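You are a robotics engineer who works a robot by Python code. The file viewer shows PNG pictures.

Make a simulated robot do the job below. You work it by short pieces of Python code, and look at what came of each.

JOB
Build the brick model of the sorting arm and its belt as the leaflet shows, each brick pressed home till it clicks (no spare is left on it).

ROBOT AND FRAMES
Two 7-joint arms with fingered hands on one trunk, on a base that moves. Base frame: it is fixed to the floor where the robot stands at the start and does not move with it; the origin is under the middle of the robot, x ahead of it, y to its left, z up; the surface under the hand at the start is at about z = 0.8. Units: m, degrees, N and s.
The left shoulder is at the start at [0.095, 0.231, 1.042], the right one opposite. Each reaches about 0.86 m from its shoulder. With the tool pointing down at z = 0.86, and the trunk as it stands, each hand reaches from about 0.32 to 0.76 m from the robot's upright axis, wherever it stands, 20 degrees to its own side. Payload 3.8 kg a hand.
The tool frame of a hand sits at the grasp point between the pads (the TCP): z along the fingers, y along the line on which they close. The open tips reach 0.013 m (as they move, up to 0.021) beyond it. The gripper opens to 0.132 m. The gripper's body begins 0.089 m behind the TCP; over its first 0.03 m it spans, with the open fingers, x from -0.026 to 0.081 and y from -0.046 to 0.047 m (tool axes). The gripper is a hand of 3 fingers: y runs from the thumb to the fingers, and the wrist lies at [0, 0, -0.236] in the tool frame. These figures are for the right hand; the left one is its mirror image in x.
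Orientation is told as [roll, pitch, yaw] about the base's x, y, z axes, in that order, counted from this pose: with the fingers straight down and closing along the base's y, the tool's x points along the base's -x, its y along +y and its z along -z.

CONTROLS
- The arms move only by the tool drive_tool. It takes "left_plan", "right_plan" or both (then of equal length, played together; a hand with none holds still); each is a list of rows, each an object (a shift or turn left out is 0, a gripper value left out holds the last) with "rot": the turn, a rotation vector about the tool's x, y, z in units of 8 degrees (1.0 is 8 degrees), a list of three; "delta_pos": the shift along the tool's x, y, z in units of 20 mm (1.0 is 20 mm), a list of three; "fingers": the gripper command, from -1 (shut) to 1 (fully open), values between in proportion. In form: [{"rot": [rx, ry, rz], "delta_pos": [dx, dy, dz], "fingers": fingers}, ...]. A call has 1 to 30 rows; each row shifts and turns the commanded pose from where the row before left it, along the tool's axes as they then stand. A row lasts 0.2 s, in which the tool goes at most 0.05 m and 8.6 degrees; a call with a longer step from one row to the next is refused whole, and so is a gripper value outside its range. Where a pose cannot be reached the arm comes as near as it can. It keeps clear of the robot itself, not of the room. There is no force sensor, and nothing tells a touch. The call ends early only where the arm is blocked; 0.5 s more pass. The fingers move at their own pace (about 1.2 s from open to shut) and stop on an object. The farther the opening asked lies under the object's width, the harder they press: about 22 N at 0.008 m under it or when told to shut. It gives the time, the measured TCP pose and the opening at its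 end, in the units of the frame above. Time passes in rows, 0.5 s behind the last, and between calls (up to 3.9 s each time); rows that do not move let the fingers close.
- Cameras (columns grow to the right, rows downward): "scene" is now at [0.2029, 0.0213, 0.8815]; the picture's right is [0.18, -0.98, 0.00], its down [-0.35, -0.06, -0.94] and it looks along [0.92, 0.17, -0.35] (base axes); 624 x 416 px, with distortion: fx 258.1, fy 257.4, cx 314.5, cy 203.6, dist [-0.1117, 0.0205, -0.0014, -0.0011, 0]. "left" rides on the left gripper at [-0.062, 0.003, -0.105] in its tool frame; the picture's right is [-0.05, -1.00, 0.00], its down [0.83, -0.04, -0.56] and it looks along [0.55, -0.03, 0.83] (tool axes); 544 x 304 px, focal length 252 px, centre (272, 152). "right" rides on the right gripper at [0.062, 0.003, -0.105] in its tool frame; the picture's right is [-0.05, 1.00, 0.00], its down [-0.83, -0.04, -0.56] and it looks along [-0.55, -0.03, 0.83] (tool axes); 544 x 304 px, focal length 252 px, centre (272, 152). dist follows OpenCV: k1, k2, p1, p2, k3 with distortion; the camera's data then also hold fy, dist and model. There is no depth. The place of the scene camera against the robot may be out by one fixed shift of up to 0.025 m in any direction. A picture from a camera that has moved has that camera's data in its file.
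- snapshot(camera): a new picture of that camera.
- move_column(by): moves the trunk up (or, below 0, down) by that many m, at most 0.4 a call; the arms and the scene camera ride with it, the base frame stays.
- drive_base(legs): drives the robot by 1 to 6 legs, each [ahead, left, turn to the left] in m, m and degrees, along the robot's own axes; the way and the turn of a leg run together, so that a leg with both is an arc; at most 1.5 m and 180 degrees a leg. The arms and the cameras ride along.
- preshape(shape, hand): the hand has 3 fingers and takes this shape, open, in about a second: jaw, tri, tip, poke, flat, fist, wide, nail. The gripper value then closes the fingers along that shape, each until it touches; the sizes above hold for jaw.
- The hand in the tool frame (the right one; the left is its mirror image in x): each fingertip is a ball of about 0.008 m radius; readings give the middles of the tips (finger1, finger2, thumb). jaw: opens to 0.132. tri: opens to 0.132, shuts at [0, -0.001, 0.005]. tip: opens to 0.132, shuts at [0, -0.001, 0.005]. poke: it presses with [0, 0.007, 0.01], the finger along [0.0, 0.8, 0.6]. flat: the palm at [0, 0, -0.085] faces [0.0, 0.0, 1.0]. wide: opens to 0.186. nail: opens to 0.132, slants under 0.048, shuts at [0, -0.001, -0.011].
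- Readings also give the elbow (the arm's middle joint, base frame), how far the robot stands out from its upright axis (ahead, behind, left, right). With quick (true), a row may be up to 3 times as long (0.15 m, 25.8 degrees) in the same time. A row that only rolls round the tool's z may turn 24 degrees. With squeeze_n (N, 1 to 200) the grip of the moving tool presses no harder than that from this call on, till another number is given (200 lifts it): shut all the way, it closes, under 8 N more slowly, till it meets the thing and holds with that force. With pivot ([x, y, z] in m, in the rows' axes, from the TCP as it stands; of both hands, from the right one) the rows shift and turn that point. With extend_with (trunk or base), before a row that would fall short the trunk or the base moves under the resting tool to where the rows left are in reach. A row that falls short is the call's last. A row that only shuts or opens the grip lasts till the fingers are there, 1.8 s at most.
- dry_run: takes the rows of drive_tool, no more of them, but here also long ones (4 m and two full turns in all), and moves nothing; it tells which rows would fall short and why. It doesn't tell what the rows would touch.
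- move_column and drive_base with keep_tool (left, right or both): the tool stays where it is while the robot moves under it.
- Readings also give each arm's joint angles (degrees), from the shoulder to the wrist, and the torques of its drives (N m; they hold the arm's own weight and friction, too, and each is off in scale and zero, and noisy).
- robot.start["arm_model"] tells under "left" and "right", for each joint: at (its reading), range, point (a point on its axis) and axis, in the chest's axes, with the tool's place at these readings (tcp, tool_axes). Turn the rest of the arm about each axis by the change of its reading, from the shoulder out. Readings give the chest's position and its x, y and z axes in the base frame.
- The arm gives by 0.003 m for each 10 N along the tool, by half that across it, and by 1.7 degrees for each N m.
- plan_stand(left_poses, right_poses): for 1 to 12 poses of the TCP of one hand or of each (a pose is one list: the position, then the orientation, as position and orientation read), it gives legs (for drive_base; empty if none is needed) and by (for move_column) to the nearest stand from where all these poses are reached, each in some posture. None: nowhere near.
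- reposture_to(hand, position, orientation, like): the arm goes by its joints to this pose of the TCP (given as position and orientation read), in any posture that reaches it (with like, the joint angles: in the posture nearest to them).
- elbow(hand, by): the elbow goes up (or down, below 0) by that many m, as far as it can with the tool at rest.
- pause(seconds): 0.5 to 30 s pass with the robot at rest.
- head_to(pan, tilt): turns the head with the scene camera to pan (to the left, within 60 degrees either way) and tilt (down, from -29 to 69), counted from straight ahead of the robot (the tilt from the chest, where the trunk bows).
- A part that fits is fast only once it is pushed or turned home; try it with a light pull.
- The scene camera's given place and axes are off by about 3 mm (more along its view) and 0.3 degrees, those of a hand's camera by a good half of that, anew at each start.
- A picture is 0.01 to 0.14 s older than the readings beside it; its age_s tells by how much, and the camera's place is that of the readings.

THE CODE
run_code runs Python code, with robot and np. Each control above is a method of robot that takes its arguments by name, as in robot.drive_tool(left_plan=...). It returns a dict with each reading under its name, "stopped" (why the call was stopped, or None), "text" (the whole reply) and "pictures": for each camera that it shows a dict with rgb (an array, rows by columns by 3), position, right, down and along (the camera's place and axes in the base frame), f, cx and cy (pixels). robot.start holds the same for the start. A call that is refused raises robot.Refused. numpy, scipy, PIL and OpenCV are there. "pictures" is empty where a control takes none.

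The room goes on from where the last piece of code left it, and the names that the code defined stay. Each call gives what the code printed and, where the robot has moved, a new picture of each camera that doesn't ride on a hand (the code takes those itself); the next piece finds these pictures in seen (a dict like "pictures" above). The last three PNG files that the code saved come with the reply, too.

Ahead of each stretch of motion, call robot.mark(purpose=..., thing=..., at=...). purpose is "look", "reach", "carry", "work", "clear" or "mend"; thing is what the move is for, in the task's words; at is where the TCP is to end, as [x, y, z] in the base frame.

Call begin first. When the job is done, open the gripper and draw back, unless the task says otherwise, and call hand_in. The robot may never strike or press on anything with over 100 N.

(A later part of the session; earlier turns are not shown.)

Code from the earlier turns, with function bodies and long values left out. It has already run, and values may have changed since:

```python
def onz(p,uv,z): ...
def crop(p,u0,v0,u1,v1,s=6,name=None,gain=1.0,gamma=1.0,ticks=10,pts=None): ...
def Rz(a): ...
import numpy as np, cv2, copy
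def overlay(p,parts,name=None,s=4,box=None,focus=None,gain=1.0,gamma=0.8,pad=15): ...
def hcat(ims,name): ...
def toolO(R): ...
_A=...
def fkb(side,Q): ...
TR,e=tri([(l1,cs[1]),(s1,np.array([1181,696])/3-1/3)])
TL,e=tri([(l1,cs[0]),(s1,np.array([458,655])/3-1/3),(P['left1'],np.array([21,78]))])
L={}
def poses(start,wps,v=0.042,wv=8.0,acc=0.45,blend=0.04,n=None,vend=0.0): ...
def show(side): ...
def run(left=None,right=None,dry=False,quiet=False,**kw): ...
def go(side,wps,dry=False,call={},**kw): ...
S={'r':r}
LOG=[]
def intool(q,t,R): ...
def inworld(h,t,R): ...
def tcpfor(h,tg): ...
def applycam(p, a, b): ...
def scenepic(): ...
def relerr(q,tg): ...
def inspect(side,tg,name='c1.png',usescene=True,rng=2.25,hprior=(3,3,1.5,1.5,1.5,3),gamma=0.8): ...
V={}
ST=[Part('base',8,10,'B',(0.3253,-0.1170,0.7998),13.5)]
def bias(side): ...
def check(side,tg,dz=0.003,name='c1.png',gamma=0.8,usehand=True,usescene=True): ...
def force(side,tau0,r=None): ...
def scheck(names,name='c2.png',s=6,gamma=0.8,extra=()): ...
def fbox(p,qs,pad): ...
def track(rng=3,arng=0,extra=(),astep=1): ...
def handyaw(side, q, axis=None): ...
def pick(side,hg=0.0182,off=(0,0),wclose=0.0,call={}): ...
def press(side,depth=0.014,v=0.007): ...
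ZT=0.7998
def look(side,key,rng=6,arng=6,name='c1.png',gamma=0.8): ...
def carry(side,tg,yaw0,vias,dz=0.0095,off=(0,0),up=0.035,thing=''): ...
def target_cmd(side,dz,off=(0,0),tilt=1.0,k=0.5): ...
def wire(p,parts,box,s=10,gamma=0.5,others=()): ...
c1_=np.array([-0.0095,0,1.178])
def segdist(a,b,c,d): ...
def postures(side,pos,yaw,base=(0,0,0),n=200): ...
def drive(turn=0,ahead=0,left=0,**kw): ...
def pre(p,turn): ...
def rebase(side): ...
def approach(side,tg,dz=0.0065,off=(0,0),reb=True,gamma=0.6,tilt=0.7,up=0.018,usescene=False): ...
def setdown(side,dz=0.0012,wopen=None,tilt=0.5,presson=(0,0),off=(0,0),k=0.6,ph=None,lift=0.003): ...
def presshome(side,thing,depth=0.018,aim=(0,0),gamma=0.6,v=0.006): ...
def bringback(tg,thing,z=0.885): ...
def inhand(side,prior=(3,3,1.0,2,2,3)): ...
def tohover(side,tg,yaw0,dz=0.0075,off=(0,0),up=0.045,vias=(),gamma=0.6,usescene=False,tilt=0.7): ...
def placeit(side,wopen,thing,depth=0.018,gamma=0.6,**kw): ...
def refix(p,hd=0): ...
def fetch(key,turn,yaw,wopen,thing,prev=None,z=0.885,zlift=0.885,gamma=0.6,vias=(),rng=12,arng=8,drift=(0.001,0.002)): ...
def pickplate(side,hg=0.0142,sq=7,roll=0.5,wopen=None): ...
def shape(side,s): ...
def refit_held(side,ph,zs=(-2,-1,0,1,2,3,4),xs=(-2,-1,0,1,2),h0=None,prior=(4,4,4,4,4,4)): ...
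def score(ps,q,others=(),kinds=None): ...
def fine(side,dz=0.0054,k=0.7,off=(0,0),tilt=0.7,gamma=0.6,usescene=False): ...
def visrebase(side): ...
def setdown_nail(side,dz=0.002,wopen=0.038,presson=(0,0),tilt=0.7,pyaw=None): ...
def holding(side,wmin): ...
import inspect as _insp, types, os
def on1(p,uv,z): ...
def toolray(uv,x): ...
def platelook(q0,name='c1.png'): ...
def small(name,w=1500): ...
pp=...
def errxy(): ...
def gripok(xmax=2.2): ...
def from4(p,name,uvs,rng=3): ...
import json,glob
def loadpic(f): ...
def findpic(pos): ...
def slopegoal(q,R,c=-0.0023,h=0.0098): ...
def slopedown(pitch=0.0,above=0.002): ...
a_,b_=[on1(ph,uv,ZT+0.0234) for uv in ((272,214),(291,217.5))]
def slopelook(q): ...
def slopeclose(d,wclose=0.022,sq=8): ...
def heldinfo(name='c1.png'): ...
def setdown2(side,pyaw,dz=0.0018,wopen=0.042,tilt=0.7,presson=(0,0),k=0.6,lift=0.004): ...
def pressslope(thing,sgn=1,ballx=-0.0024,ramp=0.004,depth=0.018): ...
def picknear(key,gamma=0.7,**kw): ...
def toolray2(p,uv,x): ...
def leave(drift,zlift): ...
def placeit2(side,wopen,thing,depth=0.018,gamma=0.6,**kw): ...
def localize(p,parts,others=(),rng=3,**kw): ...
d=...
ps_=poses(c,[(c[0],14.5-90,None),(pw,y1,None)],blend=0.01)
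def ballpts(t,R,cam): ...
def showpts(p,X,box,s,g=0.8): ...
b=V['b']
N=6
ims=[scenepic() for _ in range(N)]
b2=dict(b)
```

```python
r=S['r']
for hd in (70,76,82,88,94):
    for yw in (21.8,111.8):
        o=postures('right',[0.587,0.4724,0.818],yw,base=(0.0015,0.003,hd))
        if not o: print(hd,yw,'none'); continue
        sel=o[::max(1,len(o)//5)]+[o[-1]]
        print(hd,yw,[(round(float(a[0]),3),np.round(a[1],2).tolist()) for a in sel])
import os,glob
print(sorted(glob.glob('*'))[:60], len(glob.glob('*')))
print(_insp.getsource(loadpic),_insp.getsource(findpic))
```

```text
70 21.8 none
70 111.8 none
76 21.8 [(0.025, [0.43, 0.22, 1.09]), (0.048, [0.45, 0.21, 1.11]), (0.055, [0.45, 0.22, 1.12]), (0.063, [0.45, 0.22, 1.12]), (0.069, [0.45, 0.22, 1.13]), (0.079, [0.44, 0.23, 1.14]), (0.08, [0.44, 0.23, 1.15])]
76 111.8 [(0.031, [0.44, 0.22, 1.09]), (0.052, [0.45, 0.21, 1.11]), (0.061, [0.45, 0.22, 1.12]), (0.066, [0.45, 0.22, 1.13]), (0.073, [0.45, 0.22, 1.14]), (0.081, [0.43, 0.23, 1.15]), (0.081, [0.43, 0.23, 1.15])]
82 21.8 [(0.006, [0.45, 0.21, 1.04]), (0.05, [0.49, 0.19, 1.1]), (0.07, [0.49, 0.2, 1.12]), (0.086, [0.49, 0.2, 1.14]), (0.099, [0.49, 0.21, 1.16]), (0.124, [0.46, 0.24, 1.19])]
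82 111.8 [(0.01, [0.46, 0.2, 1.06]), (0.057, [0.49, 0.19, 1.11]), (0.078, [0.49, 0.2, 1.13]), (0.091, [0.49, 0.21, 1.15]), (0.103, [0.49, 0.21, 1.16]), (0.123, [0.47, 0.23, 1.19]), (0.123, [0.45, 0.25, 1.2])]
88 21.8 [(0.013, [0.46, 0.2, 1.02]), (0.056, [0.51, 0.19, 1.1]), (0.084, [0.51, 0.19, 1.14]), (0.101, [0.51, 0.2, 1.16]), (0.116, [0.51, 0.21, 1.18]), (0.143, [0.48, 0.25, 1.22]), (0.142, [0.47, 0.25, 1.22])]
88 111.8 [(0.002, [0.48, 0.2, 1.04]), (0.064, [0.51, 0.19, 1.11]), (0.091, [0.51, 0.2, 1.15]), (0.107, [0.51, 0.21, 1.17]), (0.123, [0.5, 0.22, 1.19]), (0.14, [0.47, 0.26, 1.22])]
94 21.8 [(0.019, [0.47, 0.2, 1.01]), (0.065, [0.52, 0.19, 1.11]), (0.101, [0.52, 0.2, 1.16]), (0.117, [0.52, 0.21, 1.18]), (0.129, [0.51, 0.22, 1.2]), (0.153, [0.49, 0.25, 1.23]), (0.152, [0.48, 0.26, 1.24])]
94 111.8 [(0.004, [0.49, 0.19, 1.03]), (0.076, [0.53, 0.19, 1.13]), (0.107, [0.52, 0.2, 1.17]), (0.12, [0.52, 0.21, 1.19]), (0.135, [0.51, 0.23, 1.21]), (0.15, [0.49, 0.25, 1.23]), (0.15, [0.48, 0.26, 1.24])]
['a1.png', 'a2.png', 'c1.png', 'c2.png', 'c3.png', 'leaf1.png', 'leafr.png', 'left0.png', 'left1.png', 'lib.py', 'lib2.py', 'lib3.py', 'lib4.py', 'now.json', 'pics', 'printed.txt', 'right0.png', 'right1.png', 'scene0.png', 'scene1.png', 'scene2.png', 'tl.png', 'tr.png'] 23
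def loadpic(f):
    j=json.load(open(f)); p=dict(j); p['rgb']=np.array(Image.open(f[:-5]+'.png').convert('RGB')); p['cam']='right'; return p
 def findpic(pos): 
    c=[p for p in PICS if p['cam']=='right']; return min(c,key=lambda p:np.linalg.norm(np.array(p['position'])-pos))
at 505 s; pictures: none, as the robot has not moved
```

View /workdir/runs/start0/scene2.png

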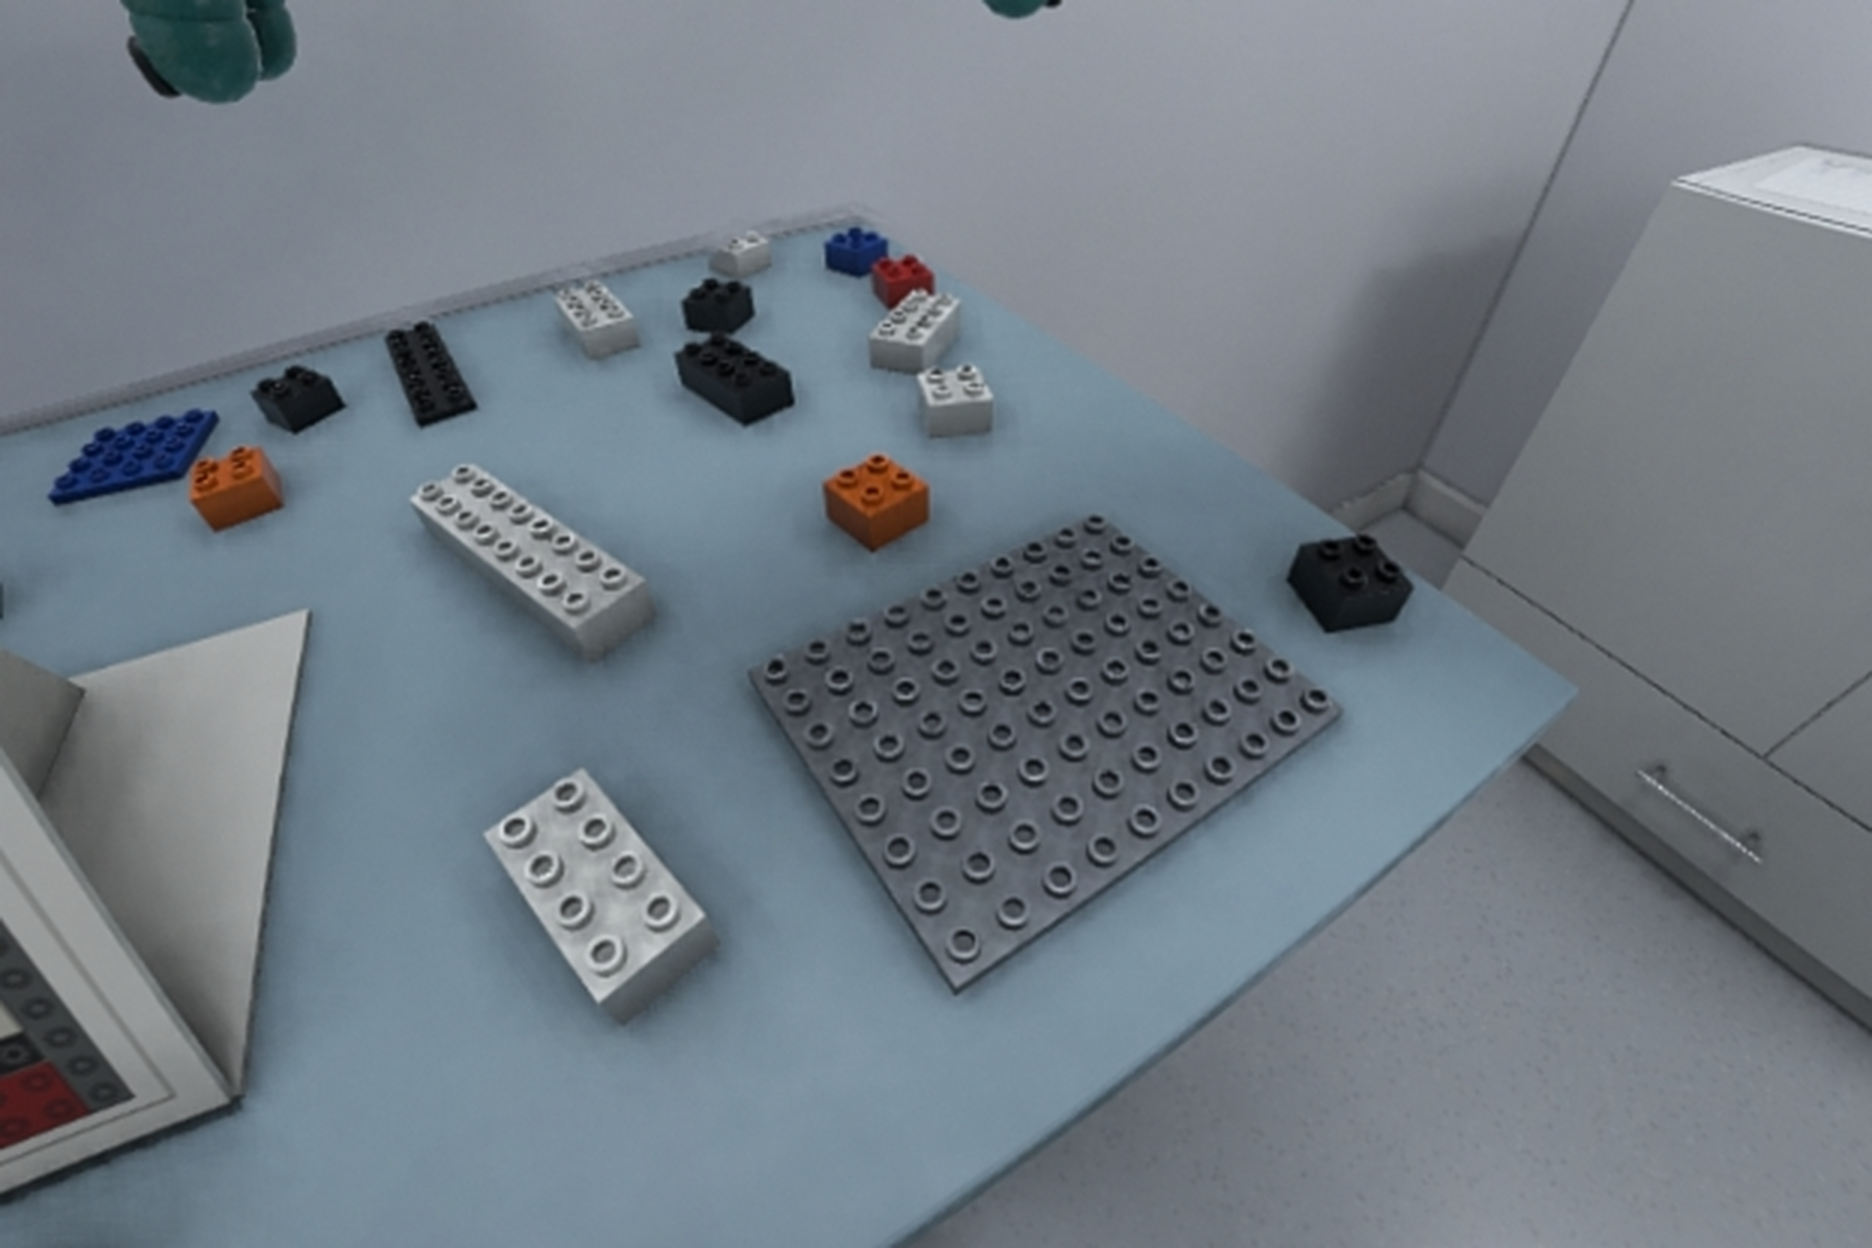

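View /workdir/runs/start0/scene1.png

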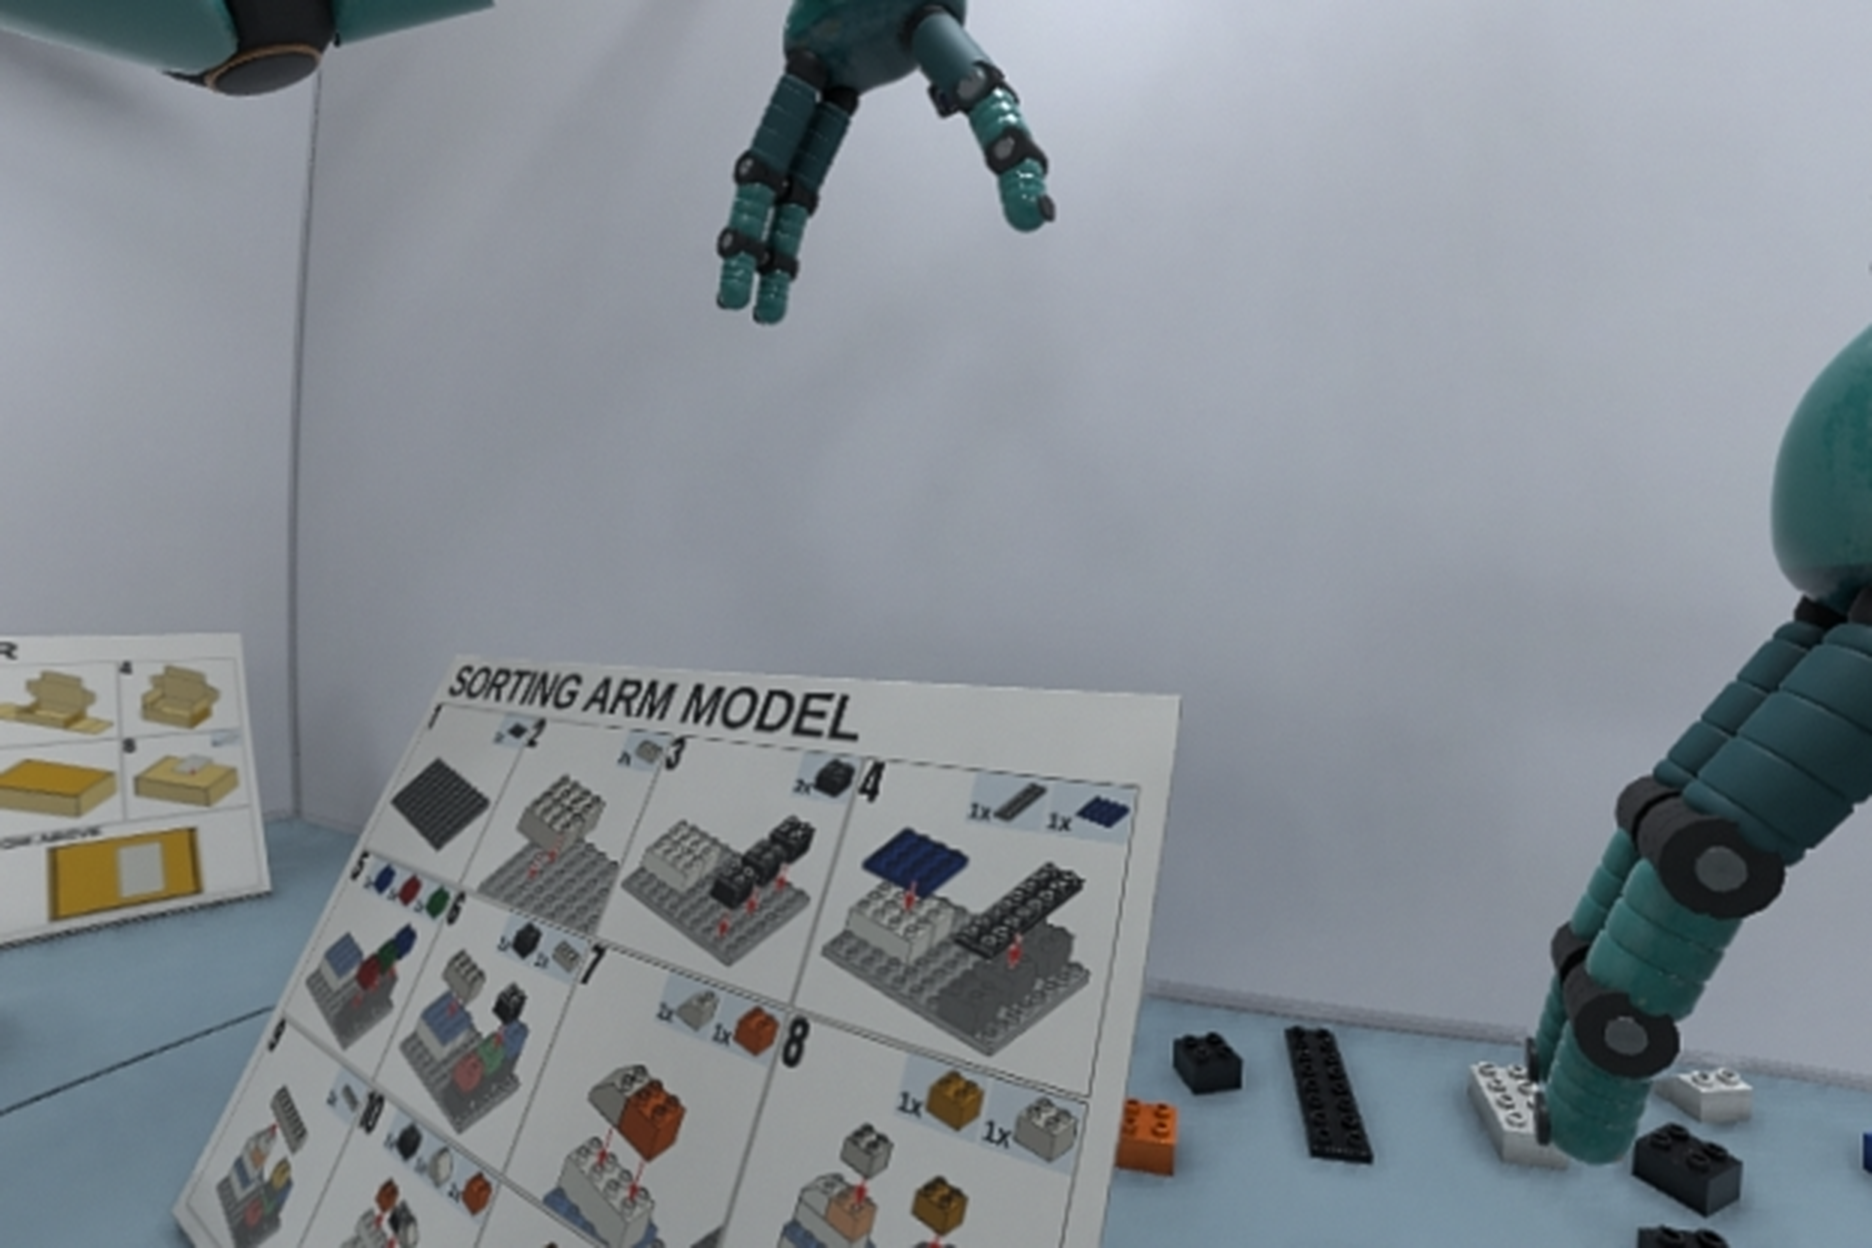

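```python
def armclear(r,turn=0):
    C=np.array(r['chest axes']).T; t,R,pts,ax=fkb('right',np.array([r['right_joint angles']],float)); w=pts[0]@C.T+r['chest position']; p=np.array(r['right_position'])
    D=Rz(turn); w=w@D.T; p=D@p
    return [round(float(x),3) for x in (segdist(w[2],w[3],TL,TR),segdist(w[3],w[5],TL,TR),segdist(w[5],p,TL,TR))],w
for c_,r_ in LOG:
    h=r_['robot x, y, heading'][2]
    if abs(h)>25: print(r_['clock'],h,r_['right_position'],r_['right_orientation'][2],'elbow',r_['right_elbow'],armclear(r_)[0],'L',r_['left_position'])
```

```text
71.2 26.3 [0.6697, -0.0597, 0.8187] 53.0 elbow [0.4481, -0.246, 1.135] [0.388, 0.311, 0.317] L [0.2703, 0.4373, 1.2465]
73.8 26.3 [0.3896, -0.0032, 0.8792] 40.4 elbow [0.4443, -0.2928, 1.1725] [0.428, 0.154, 0.146] L [0.2702, 0.4373, 1.2465]
93.0 49.6 [0.6498, 0.184, 0.8167] 41.8 elbow [0.5164, -0.0745, 1.133] [0.238, 0.185, 0.233] L [0.0705, 0.5074, 1.2468]
94.4 49.6 [0.6503, 0.184, 0.8852] 41.8 elbow [0.5238, -0.0824, 1.1699] [0.259, 0.202, 0.232] L [0.0705, 0.5074, 1.2467]
115.2 45.3 [0.6691, 0.1163, 0.8146] 16.4 elbow [0.5083, -0.1215, 1.1293] [0.282, 0.221, 0.251] L [0.1156, 0.4989, 1.2464]
117.6 45.3 [0.6685, 0.1178, 0.8274] 16.5 elbow [0.5087, -0.1303, 1.1336] [0.287, 0.224, 0.25] L [0.1158, 0.499, 1.247]
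120.8 45.3 [0.6705, 0.1115, 0.8152] 14.7 elbow [0.5082, -0.1295, 1.129] [0.285, 0.223, 0.251] L [0.1158, 0.499, 1.2468]
122.7 45.3 [0.6689, 0.1128, 0.8489] 14.4 elbow [0.5097, -0.1331, 1.1489] [0.294, 0.227, 0.249] L [0.1165, 0.4991, 1.2473]
125.3 45.3 [0.6696, 0.1102, 0.8287] 14.4 elbow [0.5105, -0.1319, 1.1428] [0.291, 0.225, 0.249] L [0.1165, 0.499, 1.2475]
126.3 45.3 [0.6696, 0.1103, 0.8289] 14.4 elbow [0.5105, -0.1319, 1.1428] [0.291, 0.225, 0.249] L [0.1165, 0.499, 1.2475]
127.8 45.3 [0.6694, 0.1118, 0.7979] 14.4 elbow [0.5091, -0.1237, 1.1209] [0.28, 0.22, 0.251] L [0.1165, 0.499, 1.2475]
128.9 45.3 [0.6693, 0.1119, 0.7974] 14.4 elbow [0.5091, -0.1237, 1.1209] [0.28, 0.22, 0.251] L [0.1163, 0.4991, 1.2474]
129.9 45.3 [0.6694, 0.1117, 0.8138] 14.4 elbow [0.5093, -0.1261, 1.1302] [0.285, 0.222, 0.25] L [0.1164, 0.499, 1.2476]
132.7 45.3 [0.476, -0.096, 0.8622] 13.9 elbow [0.4392, -0.3434, 1.2613] [0.416, 0.243, 0.241] L [0.1164, 0.4989, 1.2475]
165.3 60.8 [0.6357, 0.272, 0.8237] 0.0 elbow [0.5281, 0.003, 1.1282] [0.18, 0.155, 0.224] L [-0.024, 0.5133, 1.2466]
167.8 60.8 [0.6383, 0.2692, 0.8066] -0.5 elbow [0.525, -0.0003, 1.1222] [0.177, 0.152, 0.227] L [-0.0242, 0.5133, 1.2465]
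168.8 60.8 [0.6364, 0.2688, 0.8214] -0.5 elbow [0.5303, -0.001, 1.1278] [0.183, 0.157, 0.225] L [-0.024, 0.5133, 1.2467]
172.0 60.8 [0.5156, -0.0514, 0.8707] 13.4 elbow [0.4667, -0.2525, 1.3214] [0.353, 0.215, 0.212] L [-0.0242, 0.5132, 1.2468]
191.6 59.4 [0.6344, 0.2664, 0.8166] -23.0 elbow [0.5237, -0.0097, 1.1135] [0.181, 0.152, 0.221] L [-0.0122, 0.5124, 1.246]
192.2 59.4 [0.6339, 0.2679, 0.8153] -23.0 elbow [0.5234, -0.0096, 1.1171] [0.181, 0.151, 0.22] L [-0.0122, 0.5124, 1.246]
193.5 59.4 [0.6344, 0.2684, 0.8063] -23.0 elbow [0.5202, -0.0033, 1.1086] [0.175, 0.148, 0.222] L [-0.0123, 0.5123, 1.2461]
194.6 59.4 [0.6349, 0.2697, 0.8058] -23.0 elbow [0.5216, -0.0057, 1.1046] [0.176, 0.148, 0.223] L [-0.0125, 0.5122, 1.2458]
196.7 59.4 [0.6341, 0.2688, 0.8147] -23.0 elbow [0.5227, -0.0034, 1.1083] [0.178, 0.15, 0.222] L [-0.0122, 0.5123, 1.2463]
201.1 59.4 [0.5162, -0.0523, 0.8585] 13.1 elbow [0.4755, -0.2473, 1.3165] [0.358, 0.218, 0.216] L [-0.0122, 0.5123, 1.246]
203.5 59.4 [0.6138, 0.2343, 0.8792] 18.0 elbow [0.5406, -0.0517, 1.1425] [0.227, 0.173, 0.2] L [-0.0121, 0.5124, 1.246]
205.7 59.4 [0.6621, 0.2333, 0.8227] 57.7 elbow [0.5279, -0.0266, 1.1138] [0.198, 0.174, 0.25] L [-0.0122, 0.5124, 1.246]
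206.9 59.4 [0.6627, 0.2374, 0.8071] 58.2 elbow [0.5222, -0.0163, 1.1057] [0.189, 0.168, 0.252] L [-0.0123, 0.5123, 1.2461]
208.4 59.4 [0.6624, 0.2365, 0.8062] 58.2 elbow [0.524, -0.018, 1.1099] [0.189, 0.168, 0.251] L [-0.0123, 0.5123, 1.246]
209.5 59.4 [0.6626, 0.238, 0.82] 58.2 elbow [0.5241, -0.0228, 1.1163] [0.194, 0.171, 0.25] L [-0.0123, 0.5122, 1.2462]
213.0 59.4 [0.5134, -0.0514, 0.8578] 58.8 elbow [0.4761, -0.2463, 1.3151] [0.357, 0.212, 0.211] L [-0.0121, 0.5124, 1.246]
256.5 26.3 [0.6619, -0.1762, 0.8167] 2.4 elbow [0.4146, -0.3356, 1.1035] [0.45, 0.395, 0.396] L [0.2699, 0.4372, 1.2461]
257.8 26.3 [0.6623, -0.1769, 0.8852] 2.4 elbow [0.4161, -0.3492, 1.1329] [0.456, 0.398, 0.396] L [0.2698, 0.4372, 1.2461]
280.5 38.0 [0.7246, -0.1649, 0.8191] 32.1 elbow [0.4627, -0.2976, 1.1161] [0.404, 0.408, 0.43] L [0.1759, 0.4819, 1.246]
282.0 38.0 [0.7242, -0.1629, 0.8867] 31.9 elbow [0.4618, -0.3058, 1.148] [0.411, 0.416, 0.429] L [0.1759, 0.482, 1.2459]
304.5 72.3 [0.5793, 0.3699, 0.8187] 60.3 elbow [0.5186, 0.0803, 1.0902] [0.106, 0.112, 0.177] L [-0.1249, 0.4985, 1.2476]
305.9 72.3 [0.5789, 0.3721, 0.8923] 60.3 elbow [0.5319, 0.0759, 1.1208] [0.124, 0.131, 0.176] L [-0.1249, 0.4985, 1.2475]
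328.2 35.7 [0.6789, 0.0154, 0.8181] 14.8 elbow [0.472, -0.1967, 1.0824] [0.335, 0.271, 0.287] L [0.1954, 0.4742, 1.2469]
329.6 35.7 [0.6804, 0.0173, 0.8965] 14.8 elbow [0.48, -0.2032, 1.1131] [0.344, 0.28, 0.287] L [0.1955, 0.4743, 1.2468]
354.3 63.2 [0.5208, 0.3058, 0.8162] -64.9 elbow [0.5235, 0.0114, 1.0926] [0.161, 0.102, 0.114] L [-0.0468, 0.5103, 1.2458]
355.9 63.2 [0.52, 0.3062, 0.8987] -64.9 elbow [0.5326, 0.0056, 1.1241] [0.175, 0.124, 0.113] L [-0.0468, 0.5103, 1.2458]
377.8 45.6 [0.7531, -0.0867, 0.8178] 32.8 elbow [0.4933, -0.2527, 1.1303] [0.368, 0.37, 0.395] L [0.1114, 0.5009, 1.2468]
378.8 45.6 [0.7523, -0.0861, 0.815] 32.8 elbow [0.4909, -0.2542, 1.1308] [0.369, 0.37, 0.393] L [0.1114, 0.5009, 1.2466]
380.6 45.6 [0.6644, -0.1257, 0.8513] 45.1 elbow [0.4556, -0.3313, 1.2047] [0.407, 0.361, 0.361] L [0.1116, 0.501, 1.2466]
382.8 45.6 [0.7401, -0.0514, 0.8159] 23.4 elbow [0.5006, -0.2222, 1.12] [0.35, 0.341, 0.37] L [0.1114, 0.5008, 1.2468]
383.7 45.6 [0.7387, -0.0514, 0.8139] 23.5 elbow [0.4999, -0.2236, 1.1208] [0.35, 0.341, 0.37] L [0.1112, 0.5011, 1.2464]
385.0 45.6 [0.735, -0.0537, 0.827] 23.4 elbow [0.4982, -0.23, 1.1272] [0.356, 0.344, 0.366] L [0.1114, 0.5009, 1.2468]
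387.4 45.6 [0.5508, -0.1156, 0.862] 85.1 elbow [0.4371, -0.3454, 1.2535] [0.417, 0.289, 0.288] L [0.1114, 0.5009, 1.2467]
at 505 s; pictures: none, as the robot has not moved
```

```python
print(np.round(_A['right'][5].T,0))
r=S['r']
for nm,P_ in (('k5',[0.587,0.4724,0.818]),('hover',[0.587,0.4724,0.885]),('pre',[0.565,0.378,0.895])):
    o=postures('right',P_,21.8,base=(0.0015,0.003,92),n=300)
    print(nm)
    for a in o[::max(1,len(o)//9)]+[o[-1]]: print('  ',round(float(a[0]),3),np.round(a[1],3),np.round(a[2],0))
for c_,r_ in LOG:
    if abs(r_['clock']-304.5)<0.1 or abs(r_['clock']-354.3)<0.1: print(r_['right_joint angles'])
```

```text
[[ -66.  -23. -147.    2. -164. -115. -172.]
 [ 170.  147.  147.  144.  164.  115.  172.]]
k5
   0.053 [0.419 0.233 0.992] [  42.   38.   37.   59.    8. -108.  -56.]
   0.033 [0.508 0.184 1.069] [ 37.  65. -15.  58.  66. -90. -32.]
   0.063 [0.52  0.186 1.108] [ 42.  73. -36.  58.  82. -80. -29.]
   0.084 [0.523 0.192 1.137] [ 50.  77. -54.  59.  93. -74. -29.]
   0.098 [0.521 0.199 1.157] [ 57.  80. -68.  59. 101. -69. -29.]
   0.11 [0.518 0.206 1.172] [ 64.  81. -81.  59. 107. -65. -30.]
   0.117 [0.515 0.212 1.182] [ 68.  81. -89.  59. 111. -63. -31.]
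   0.126 [0.51  0.22  1.194] [  75.   80. -101.   59.  118.  -59.  -33.]
   0.136 [0.502 0.23  1.208] [  82.   79. -115.   59.  126.  -56.  -36.]
   0.15 [0.486 0.249 1.225] [  92.   75. -135.   59.  141.  -51.  -42.]
   0.149 [0.479 0.256 1.23 ] [  94.   74. -142.   59.  147.  -49.  -45.]
hover
   0.021 [0.362 0.298 1.028] [  59.   29.   63.   64.  -31. -113.  -77.]
   0.058 [0.521 0.182 1.102] [ 39.  71. -15.  63.  70. -96. -29.]
   0.086 [0.53  0.18  1.139] [ 45.  78. -33.  63.  84. -87. -27.]
   0.106 [0.531 0.183 1.169] [ 53.  83. -52.  64.  94. -80. -27.]
   0.12 [0.529 0.187 1.19 ] [ 61.  85. -66.  64. 101. -76. -28.]
   0.13 [0.526 0.191 1.204] [ 68.  86. -78.  64. 105. -72. -28.]
   0.139 [0.522 0.196 1.217] [ 75.  87. -89.  64. 110. -69. -29.]
   0.149 [0.517 0.203 1.231] [  83.   86. -102.   64.  116.  -66.  -31.]
   0.158 [0.51  0.211 1.244] [  91.   85. -115.   64.  122.  -63.  -33.]
   0.178 [0.49  0.231 1.269] [ 104.   80. -140.   63.  137.  -56.  -39.]
   0.18 [0.486 0.235 1.273] [ 106.   79. -144.   63.  140.  -55.  -41.]
pre
   0.003 [0.294 0.317 1.021] [  65.   17.   82.   93.  -55. -115. -104.]
   0.105 [0.555 0.081 1.103] [  9.  77.   7.  90.  76. -97. -18.]
   0.154 [0.559 0.091 1.215] [ 19.  99. -26.  91.  99. -73. -17.]
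   0.163 [0.553 0.1   1.242] [ 40. 103. -54.  92. 104. -67. -18.]
   0.163 [0.55  0.104 1.251] [ 54. 104. -70.  93. 105. -65. -19.]
   0.163 [0.548 0.107 1.257] [ 66. 104. -83.  93. 106. -63. -19.]
   0.163 [0.546 0.11  1.262] [ 77. 104. -95.  93. 107. -62. -20.]
   0.163 [0.544 0.113 1.268] [  88.  104. -107.   93.  107.  -61.  -20.]
   0.163 [0.541 0.117 1.275] [ 101.  103. -122.   92.  109.  -59.  -21.]
   0.163 [0.533 0.128 1.293] [ 121.  100. -147.   91.  113.  -55.  -23.]
   0.163 [0.533 0.128 1.293] [ 122.  100. -147.   91.  113.  -55.  -23.]
[56.9, 60.3, -45.9, 64.9, 75.0, -84.4, -66.1]
[58.9, 59.0, -53.0, 82.9, 74.8, -84.1, 71.1]
at 505 s; pictures: none, as the robot has not moved
```

```python
ps=scenepic(); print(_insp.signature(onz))
w1=onz(ps,0,149,ZT); w2=onz(ps,278,76.5,ZT); u=(w2-w1)/np.linalg.norm(w2-w1); n=np.array([-u[1],u[0],0]); print(w1,w2,n,'dist',n@w1,'k5 gap',n@w1-n@L['k5'].t)
HD=94; Ppre=np.array([0.565,0.378,0.895]); d=HD-S['r']['robot x, y, heading'][2]
pp=pre(Ppre,d); print(pp)
a_,via=leave((0.0003,-0.001),0.972)
ps_=a_+poses(a_[-1],[via,([0.335,-0.30,0.972],None,None),(pp,21.8-d,0.05)],blend=0.04,acc=0.7)
print(len(ps_)); [print(np.round(p[0],3),round(toolO(p[1])[2],1),round(p[2],3)) for p in ps_]
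_=run(right=ps_,dry=True)
```

```text
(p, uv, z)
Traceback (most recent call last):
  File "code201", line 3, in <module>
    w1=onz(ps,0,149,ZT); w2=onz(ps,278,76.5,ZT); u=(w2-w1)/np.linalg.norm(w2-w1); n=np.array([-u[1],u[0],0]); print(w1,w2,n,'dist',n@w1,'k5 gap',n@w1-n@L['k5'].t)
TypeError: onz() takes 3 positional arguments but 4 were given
at 505 s; pictures: none, as the robot has not moved
```

```python
w1=np.ravel(onz(ps,(0,149),ZT)); w2=np.ravel(onz(ps,(278,76.5),ZT)); u=(w2-w1)/np.linalg.norm(w2-w1); n=np.array([-u[1],u[0],0]); print(w1,w2,n,'dist',n@w1,'k5 gap',n@w1-n@L['k5'].t)
HD=94; Ppre=np.array([0.565,0.378,0.895]); d=HD-S['r']['robot x, y, heading'][2]
pp=pre(Ppre,d); print(pp)
a_,via=leave((0.0003,-0.001),0.972)
ps_=a_+poses(a_[-1],[via,([0.335,-0.30,0.972],None,None),(pp,21.8-d,0.05)],blend=0.04,acc=0.7)
print(len(ps_)); [print(np.round(p[0],3),round(toolO(p[1])[2],1),round(p[2],3)) for p in ps_]
_=run(right=ps_,dry=True)
```

```text
[0.70767572 0.36871311 0.7998    ] [ 0.82404896 -0.18113984  0.7998    ] [0.97832873 0.20705769 0.        ] dist 0.7686843770473641 k5 gap 0.09658032139322636
[ 0.33309419 -0.58692335  0.895     ]
16
[ 0.331 -0.159  0.931] -165.6 0.0
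[ 0.331 -0.159  0.942] -165.6 0.0
[ 0.331 -0.16   0.961] -165.6 0.0
[ 0.332 -0.193  0.972] -160.3 0.003
[ 0.333 -0.229  0.972] -152.4 0.007
[ 0.334 -0.266  0.972] -144.5 0.011
[ 0.335 -0.302  0.969] -136.6 0.016
[ 0.335 -0.337  0.962] -128.7 0.02
[ 0.335 -0.372  0.953] -120.9 0.024
[ 0.334 -0.407  0.943] -113.0 0.028
[ 0.334 -0.442  0.934] -105.1 0.032
[ 0.334 -0.477  0.924] -97.2 0.037
[ 0.334 -0.512  0.915] -89.3 0.041
[ 0.333 -0.547  0.906] -81.4 0.045
[ 0.333 -0.574  0.898] -75.4 0.048
[ 0.333 -0.587  0.895] -72.5 0.05
dry N=16: every row is in reach
right fingertips at the last pose, as now bent (base frame): [[0.331, -0.573, 0.894], [0.338, -0.596, 0.894], [0.333, -0.585, 0.895]]
at 505 s; pictures: scene
```

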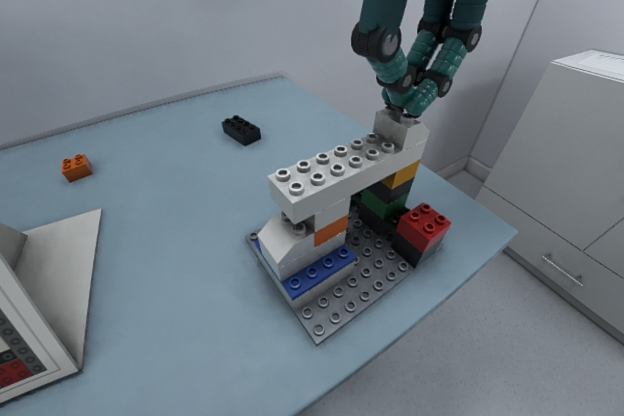

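```python
robot.mark(purpose="reach", thing="black 2x2 brick for the arm's top", at=[0.587,0.4724,0.818])
a_,via=leave((-0.0008,0.003),0.972)
ps_=a_+poses(a_[-1],[via,([0.335,-0.30,0.972],None,None),(pp,21.8-d,0.05)],blend=0.04,acc=0.7)
run(right=ps_)
track(); scheck(['s1'],gamma=0.9,s=8); small('c2.png')
print(armclear(S['r'],d)[0],np.round(armclear(S['r'],d)[1],3))
```

```text
right t=508.2 pos [0.3343, -0.5867, 0.8971] ori [-0.3, 0.2, -72.7] w 0.0492 | meas-cmd mm [1.2 0.2 2.1] deg [ 0.1  0.3 -0.2] | elbow [0.0615, -0.5539, 1.2504] q [41.1, 105.1, -56.9, 92.9, 105.6, -65.1, -18.2] 
 plate now base t=[ 0.3164 -0.1136  0.7998] yaw=14.43 tilt=[0. 0.] moved [0.1 0.1 0. ] 0.02
 loc scene shift mm [-0.01 -0.15 -0.2 ] deg [-0.08  0.13 -0.06]
 SEAT s1 dz 0.12 mm | with tilt dz 0.38 [-0.67 -0.32]
[0.168, 0.17, 0.158] [[0.173 0.019 1.175]
 [0.239 0.037 1.178]
 [0.332 0.049 1.203]
 [0.548 0.105 1.25 ]
 [0.571 0.196 1.217]
 [0.559 0.379 1.131]
 [0.559 0.378 1.076]]
at 508 s; pictures: scene, c2.png
```

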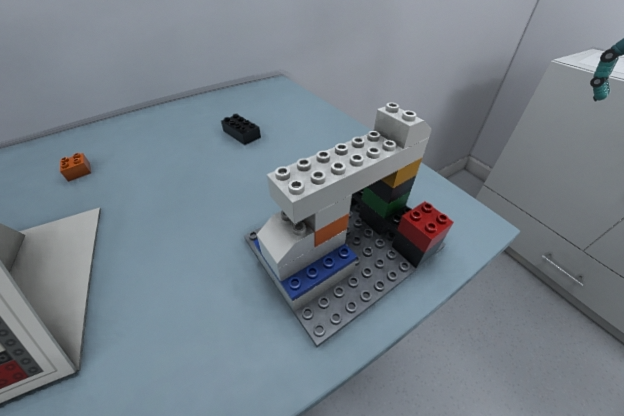

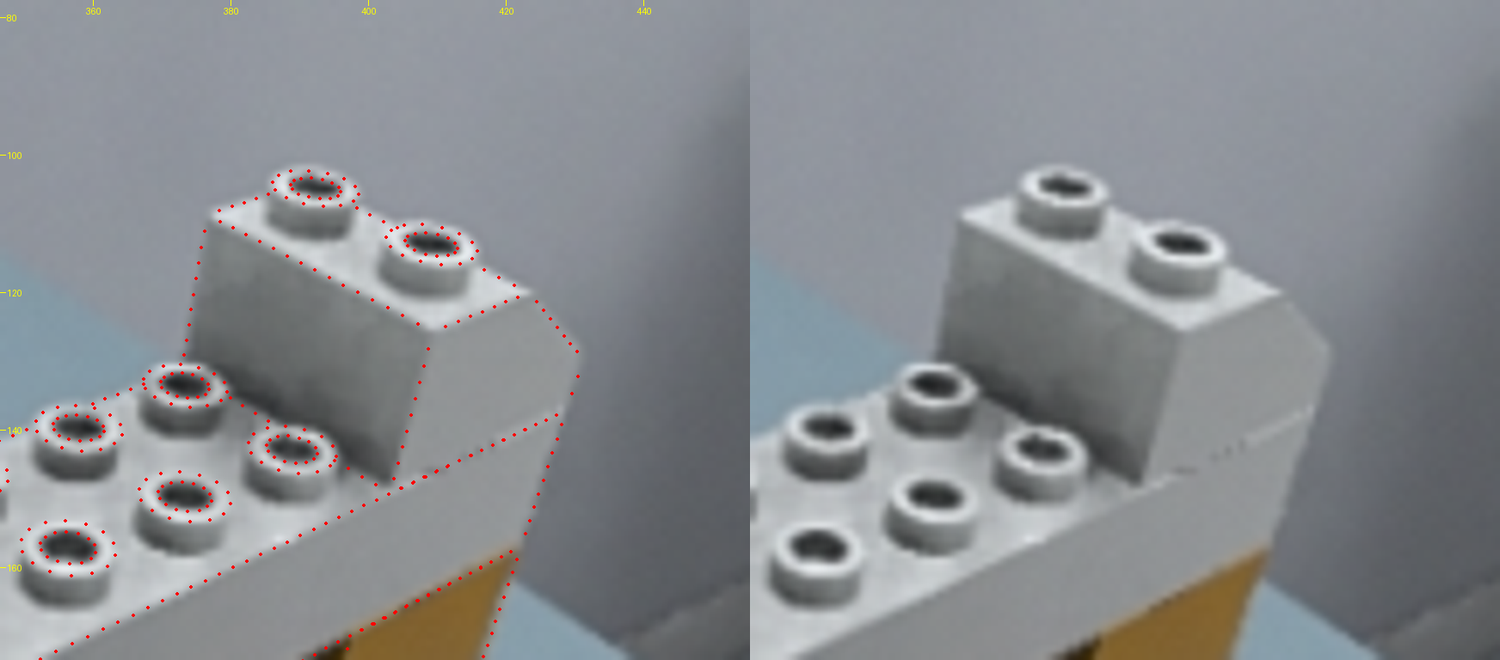

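```python
drive(d); rebase('right')
print(armclear(S['r'])[0])
lq=look('right','k5',rng=12,arng=8,gamma=0.6)
overlay(V['ph'],[lq],'c1.png',2.5,box=[0,0,544,304],gamma=0.6); small('c1.png'); print(lq)
```

```text
base [ 0.0015  0.0031 -0.3   ] -> [-3.0e-04 -2.8e-03  9.4e+01] t 512.6  chest [0.0009, -0.0116, 1.1791]
right t=512.6 pos [0.5562, 0.3805, 0.8958] ori [-0.2, 0.1, 22.4] w 0.0492 | meas-cmd mm [-7.   8.4  0.8] deg [-0.2  0.   0.6] | elbow [0.5453, 0.1079, 1.2517] q [41.2, 105.1, -56.9, 93.0, 105.5, -65.2, -18.5] 
 rebase [-7.   9.6  0.5]
[0.167, 0.168, 0.155]
 fit k5 t=[0.5899 0.4645 0.7998] yaw=-167.94 tilt=[0. 0.] n=26/65 rms=0.36 sd [0.28 0.42 1.18]
 tcp(cam)-cmd [ 0.   0.8 -0.2] free z 0.7782 part in tool [-62.8  63.7  95.7]
Traceback (most recent call last):
  File "code204", line 5, in <module>
    overlay(V['ph'],[lq],'c1.png',2.5,box=[0,0,544,304],gamma=0.6); small('c1.png'); print(lq)
    ~~~~~~~^^^^^^^^^^^^^^^^^^^^^^^^^^^^^^^^^^^^^^^^^^^^^^^^^^^^^^^
  File "code5", line 5, in crop
    im=Image.fromarray(a).resize(((u1-u0)*s,(v1-v0)*s),Image.BICUBIC); d=ImageDraw.Draw(im)
TypeError: 'float' object cannot be interpreted as an integer
at 513 s; pictures: scene, c1.png
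```

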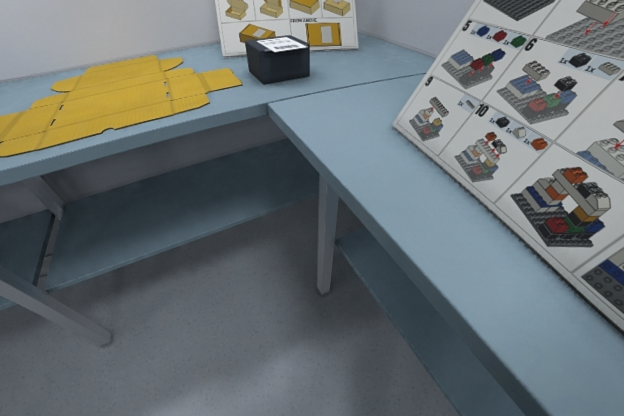

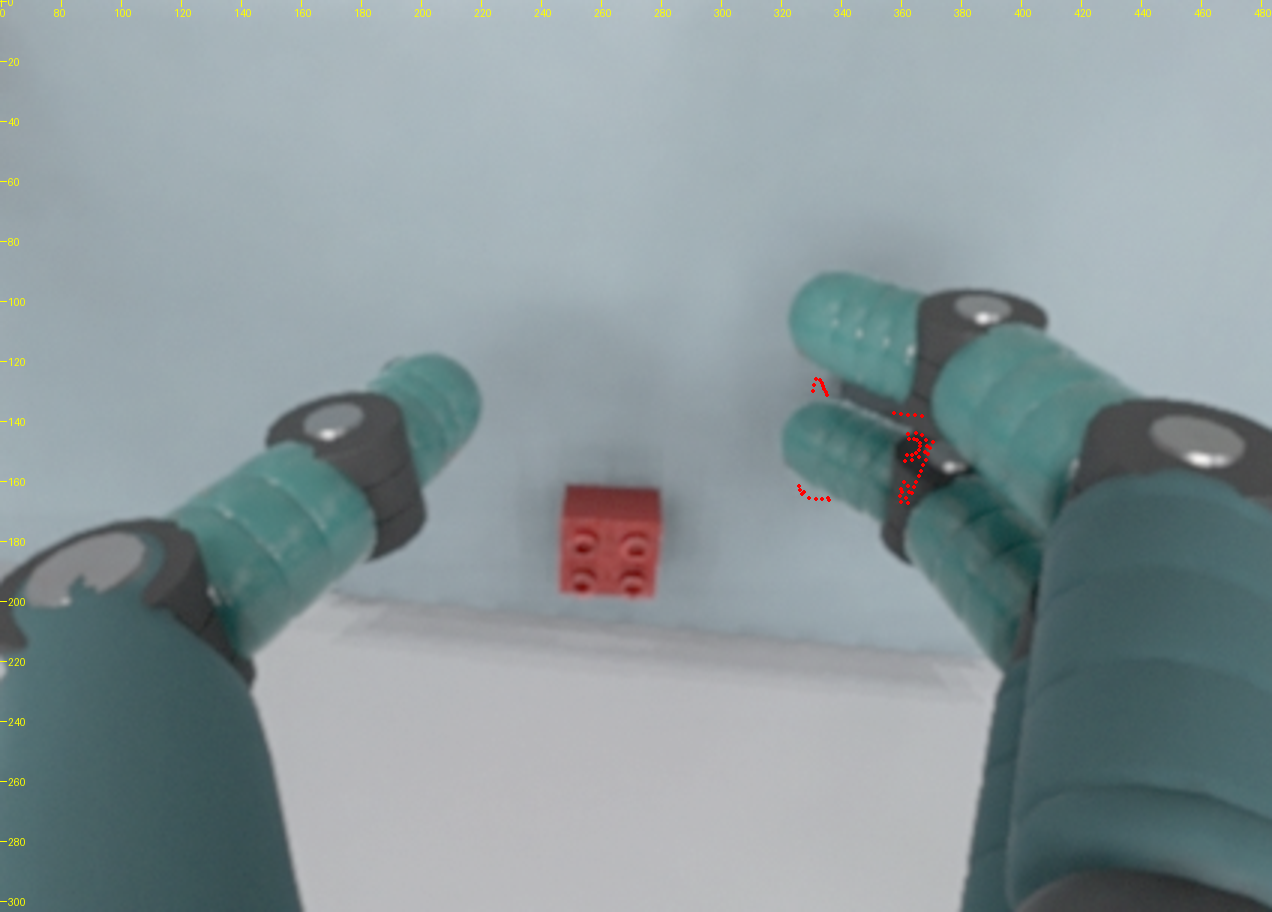

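```python
go('right',[([0.587,0.4724,0.880],21.8,0.05)],v=0.035)
print(armclear(S['r'])[0])
lq=look('right','k5',rng=12,arng=8,gamma=0.6); small('c1.png')
```

```text
right t=514.3 pos [0.5865, 0.4728, 0.8796] ori [-0.1, 0.4, 22.0] w 0.0492 | meas-cmd mm [-0.5  0.4 -0.4] deg [-0.2  0.3  0.2] | elbow [0.5263, 0.1877, 1.1761] q [52.2, 85.2, -54.9, 63.2, 97.2, -78.1, -28.1] 
[0.111, 0.155, 0.193]
 fit k5 t=[0.5861 0.4732 0.7998] yaw=-157.99 tilt=[0. 0.] n=225/237 rms=0.26 sd [0.06 0.06 0.3 ]
 tcp(cam)-cmd [-0.8  0.7  1.3] free z 0.7982 part in tool [ 0.6  1.  80.2]
at 514 s; pictures: scene, c1.png
```

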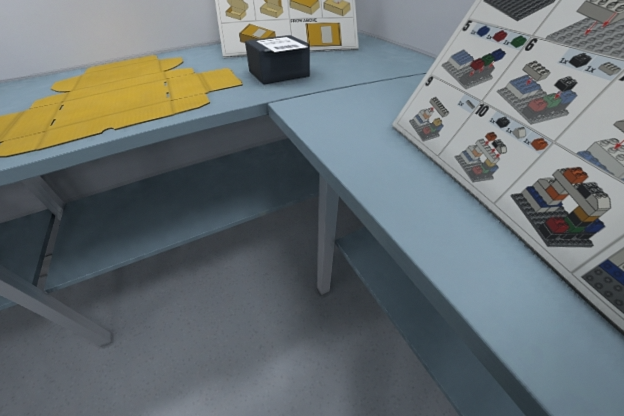

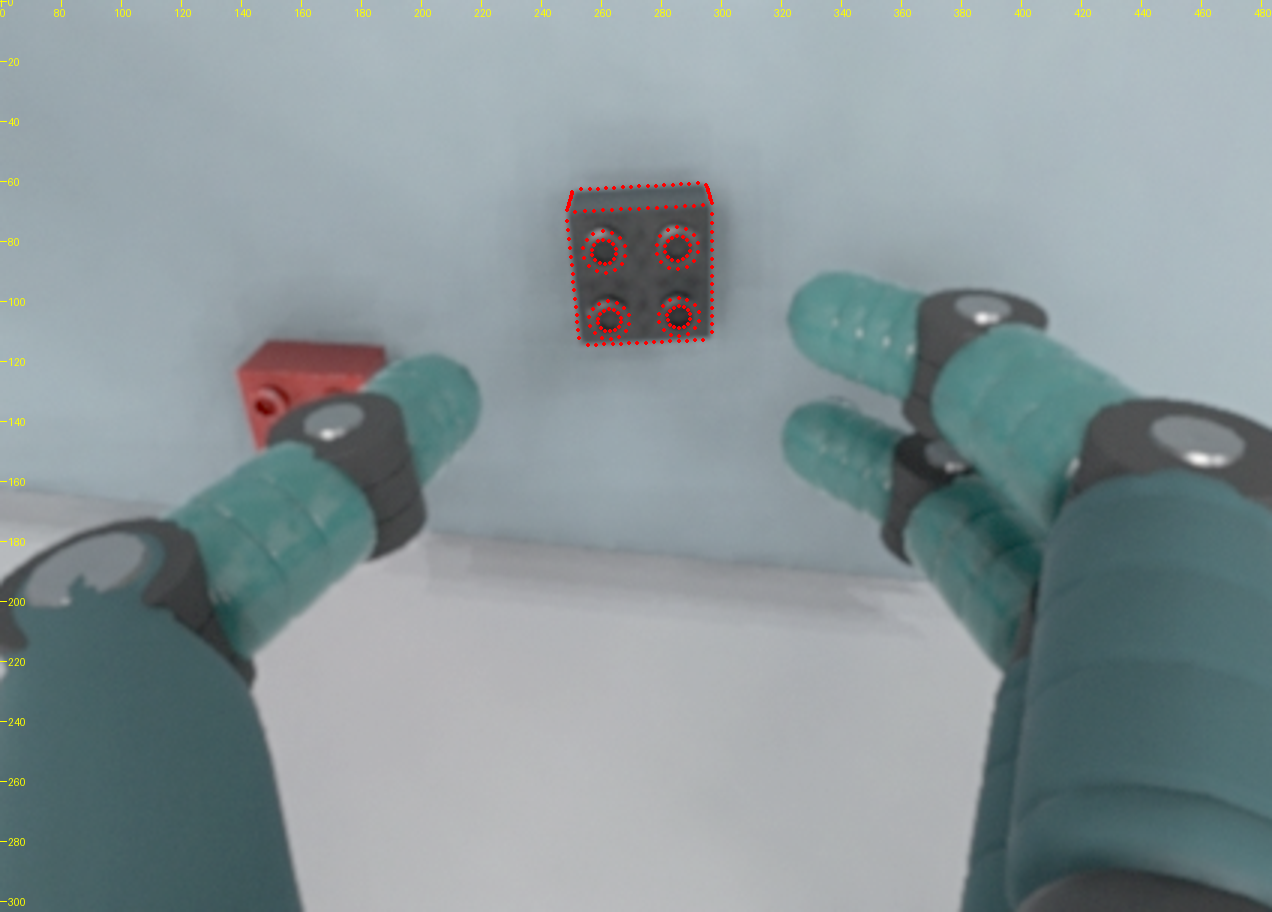

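```python
r=robot.elbow(hand='right',by=0.03); S['r']=r; show('right'); print(armclear(r)[0])
lq=look('right','k5',rng=6,arng=4,gamma=0.6)
g=pick('right',hg=0.0190,off=(0.0009,0),wclose=0.022)
print(armclear(S['r'])[0])
overlay(V['gph'],[g],'c1.png',3,box=[120,0,420,260],gamma=0.6); small('c1.png')
```

```text
right t=515.6 pos [0.5868, 0.4727, 0.8795] ori [-0.2, 0.3, 21.9] w 0.0492 | meas-cmd mm [-0.2  0.3 -0.5] deg [-0.3  0.2  0.1] | elbow [0.5218, 0.1955, 1.2039] q [67.2, 87.7, -80.3, 63.5, 107.9, -70.9, -29.7] 
[0.133, 0.173, 0.194]
 fit k5 t=[0.5859 0.4733 0.7998] yaw=-157.86 tilt=[0. 0.] n=223/237 rms=0.30 sd [0.06 0.06 0.31]
 tcp(cam)-cmd [-0.5  0.6  1.1] free z 0.7982 part in tool [ 0.7  1.3 80.2]
right t=518.0 pos [0.5837, 0.4727, 0.818] ori [-0.1, 0.4, 22.0] w 0.0288 | meas-cmd mm [-1.3 -0.3 -0.8] deg [-0.2  0.3  0.1] | elbow [0.5141, 0.2115, 1.1728] q [61.3, 82.2, -79.9, 59.3, 108.0, -64.9, -30.8] 
 tips [[0.011, 0.0213, 0.0045], [-0.012, 0.0208, 0.0057], [-0.0002, -0.0222, 0.0033]]
 fit k5 t=[0.5874 0.4733 0.8004] yaw=-158.51 tilt=[-0.5   0.42] n=191/201 rms=0.33 sd [0.21 0.11 0.27 0.34 0.29 0.28]
 held [-2.78 -0.91 18.05] [0.6  0.39]
[0.111, 0.144, 0.192]
at 518 s; pictures: scene, c1.png
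```

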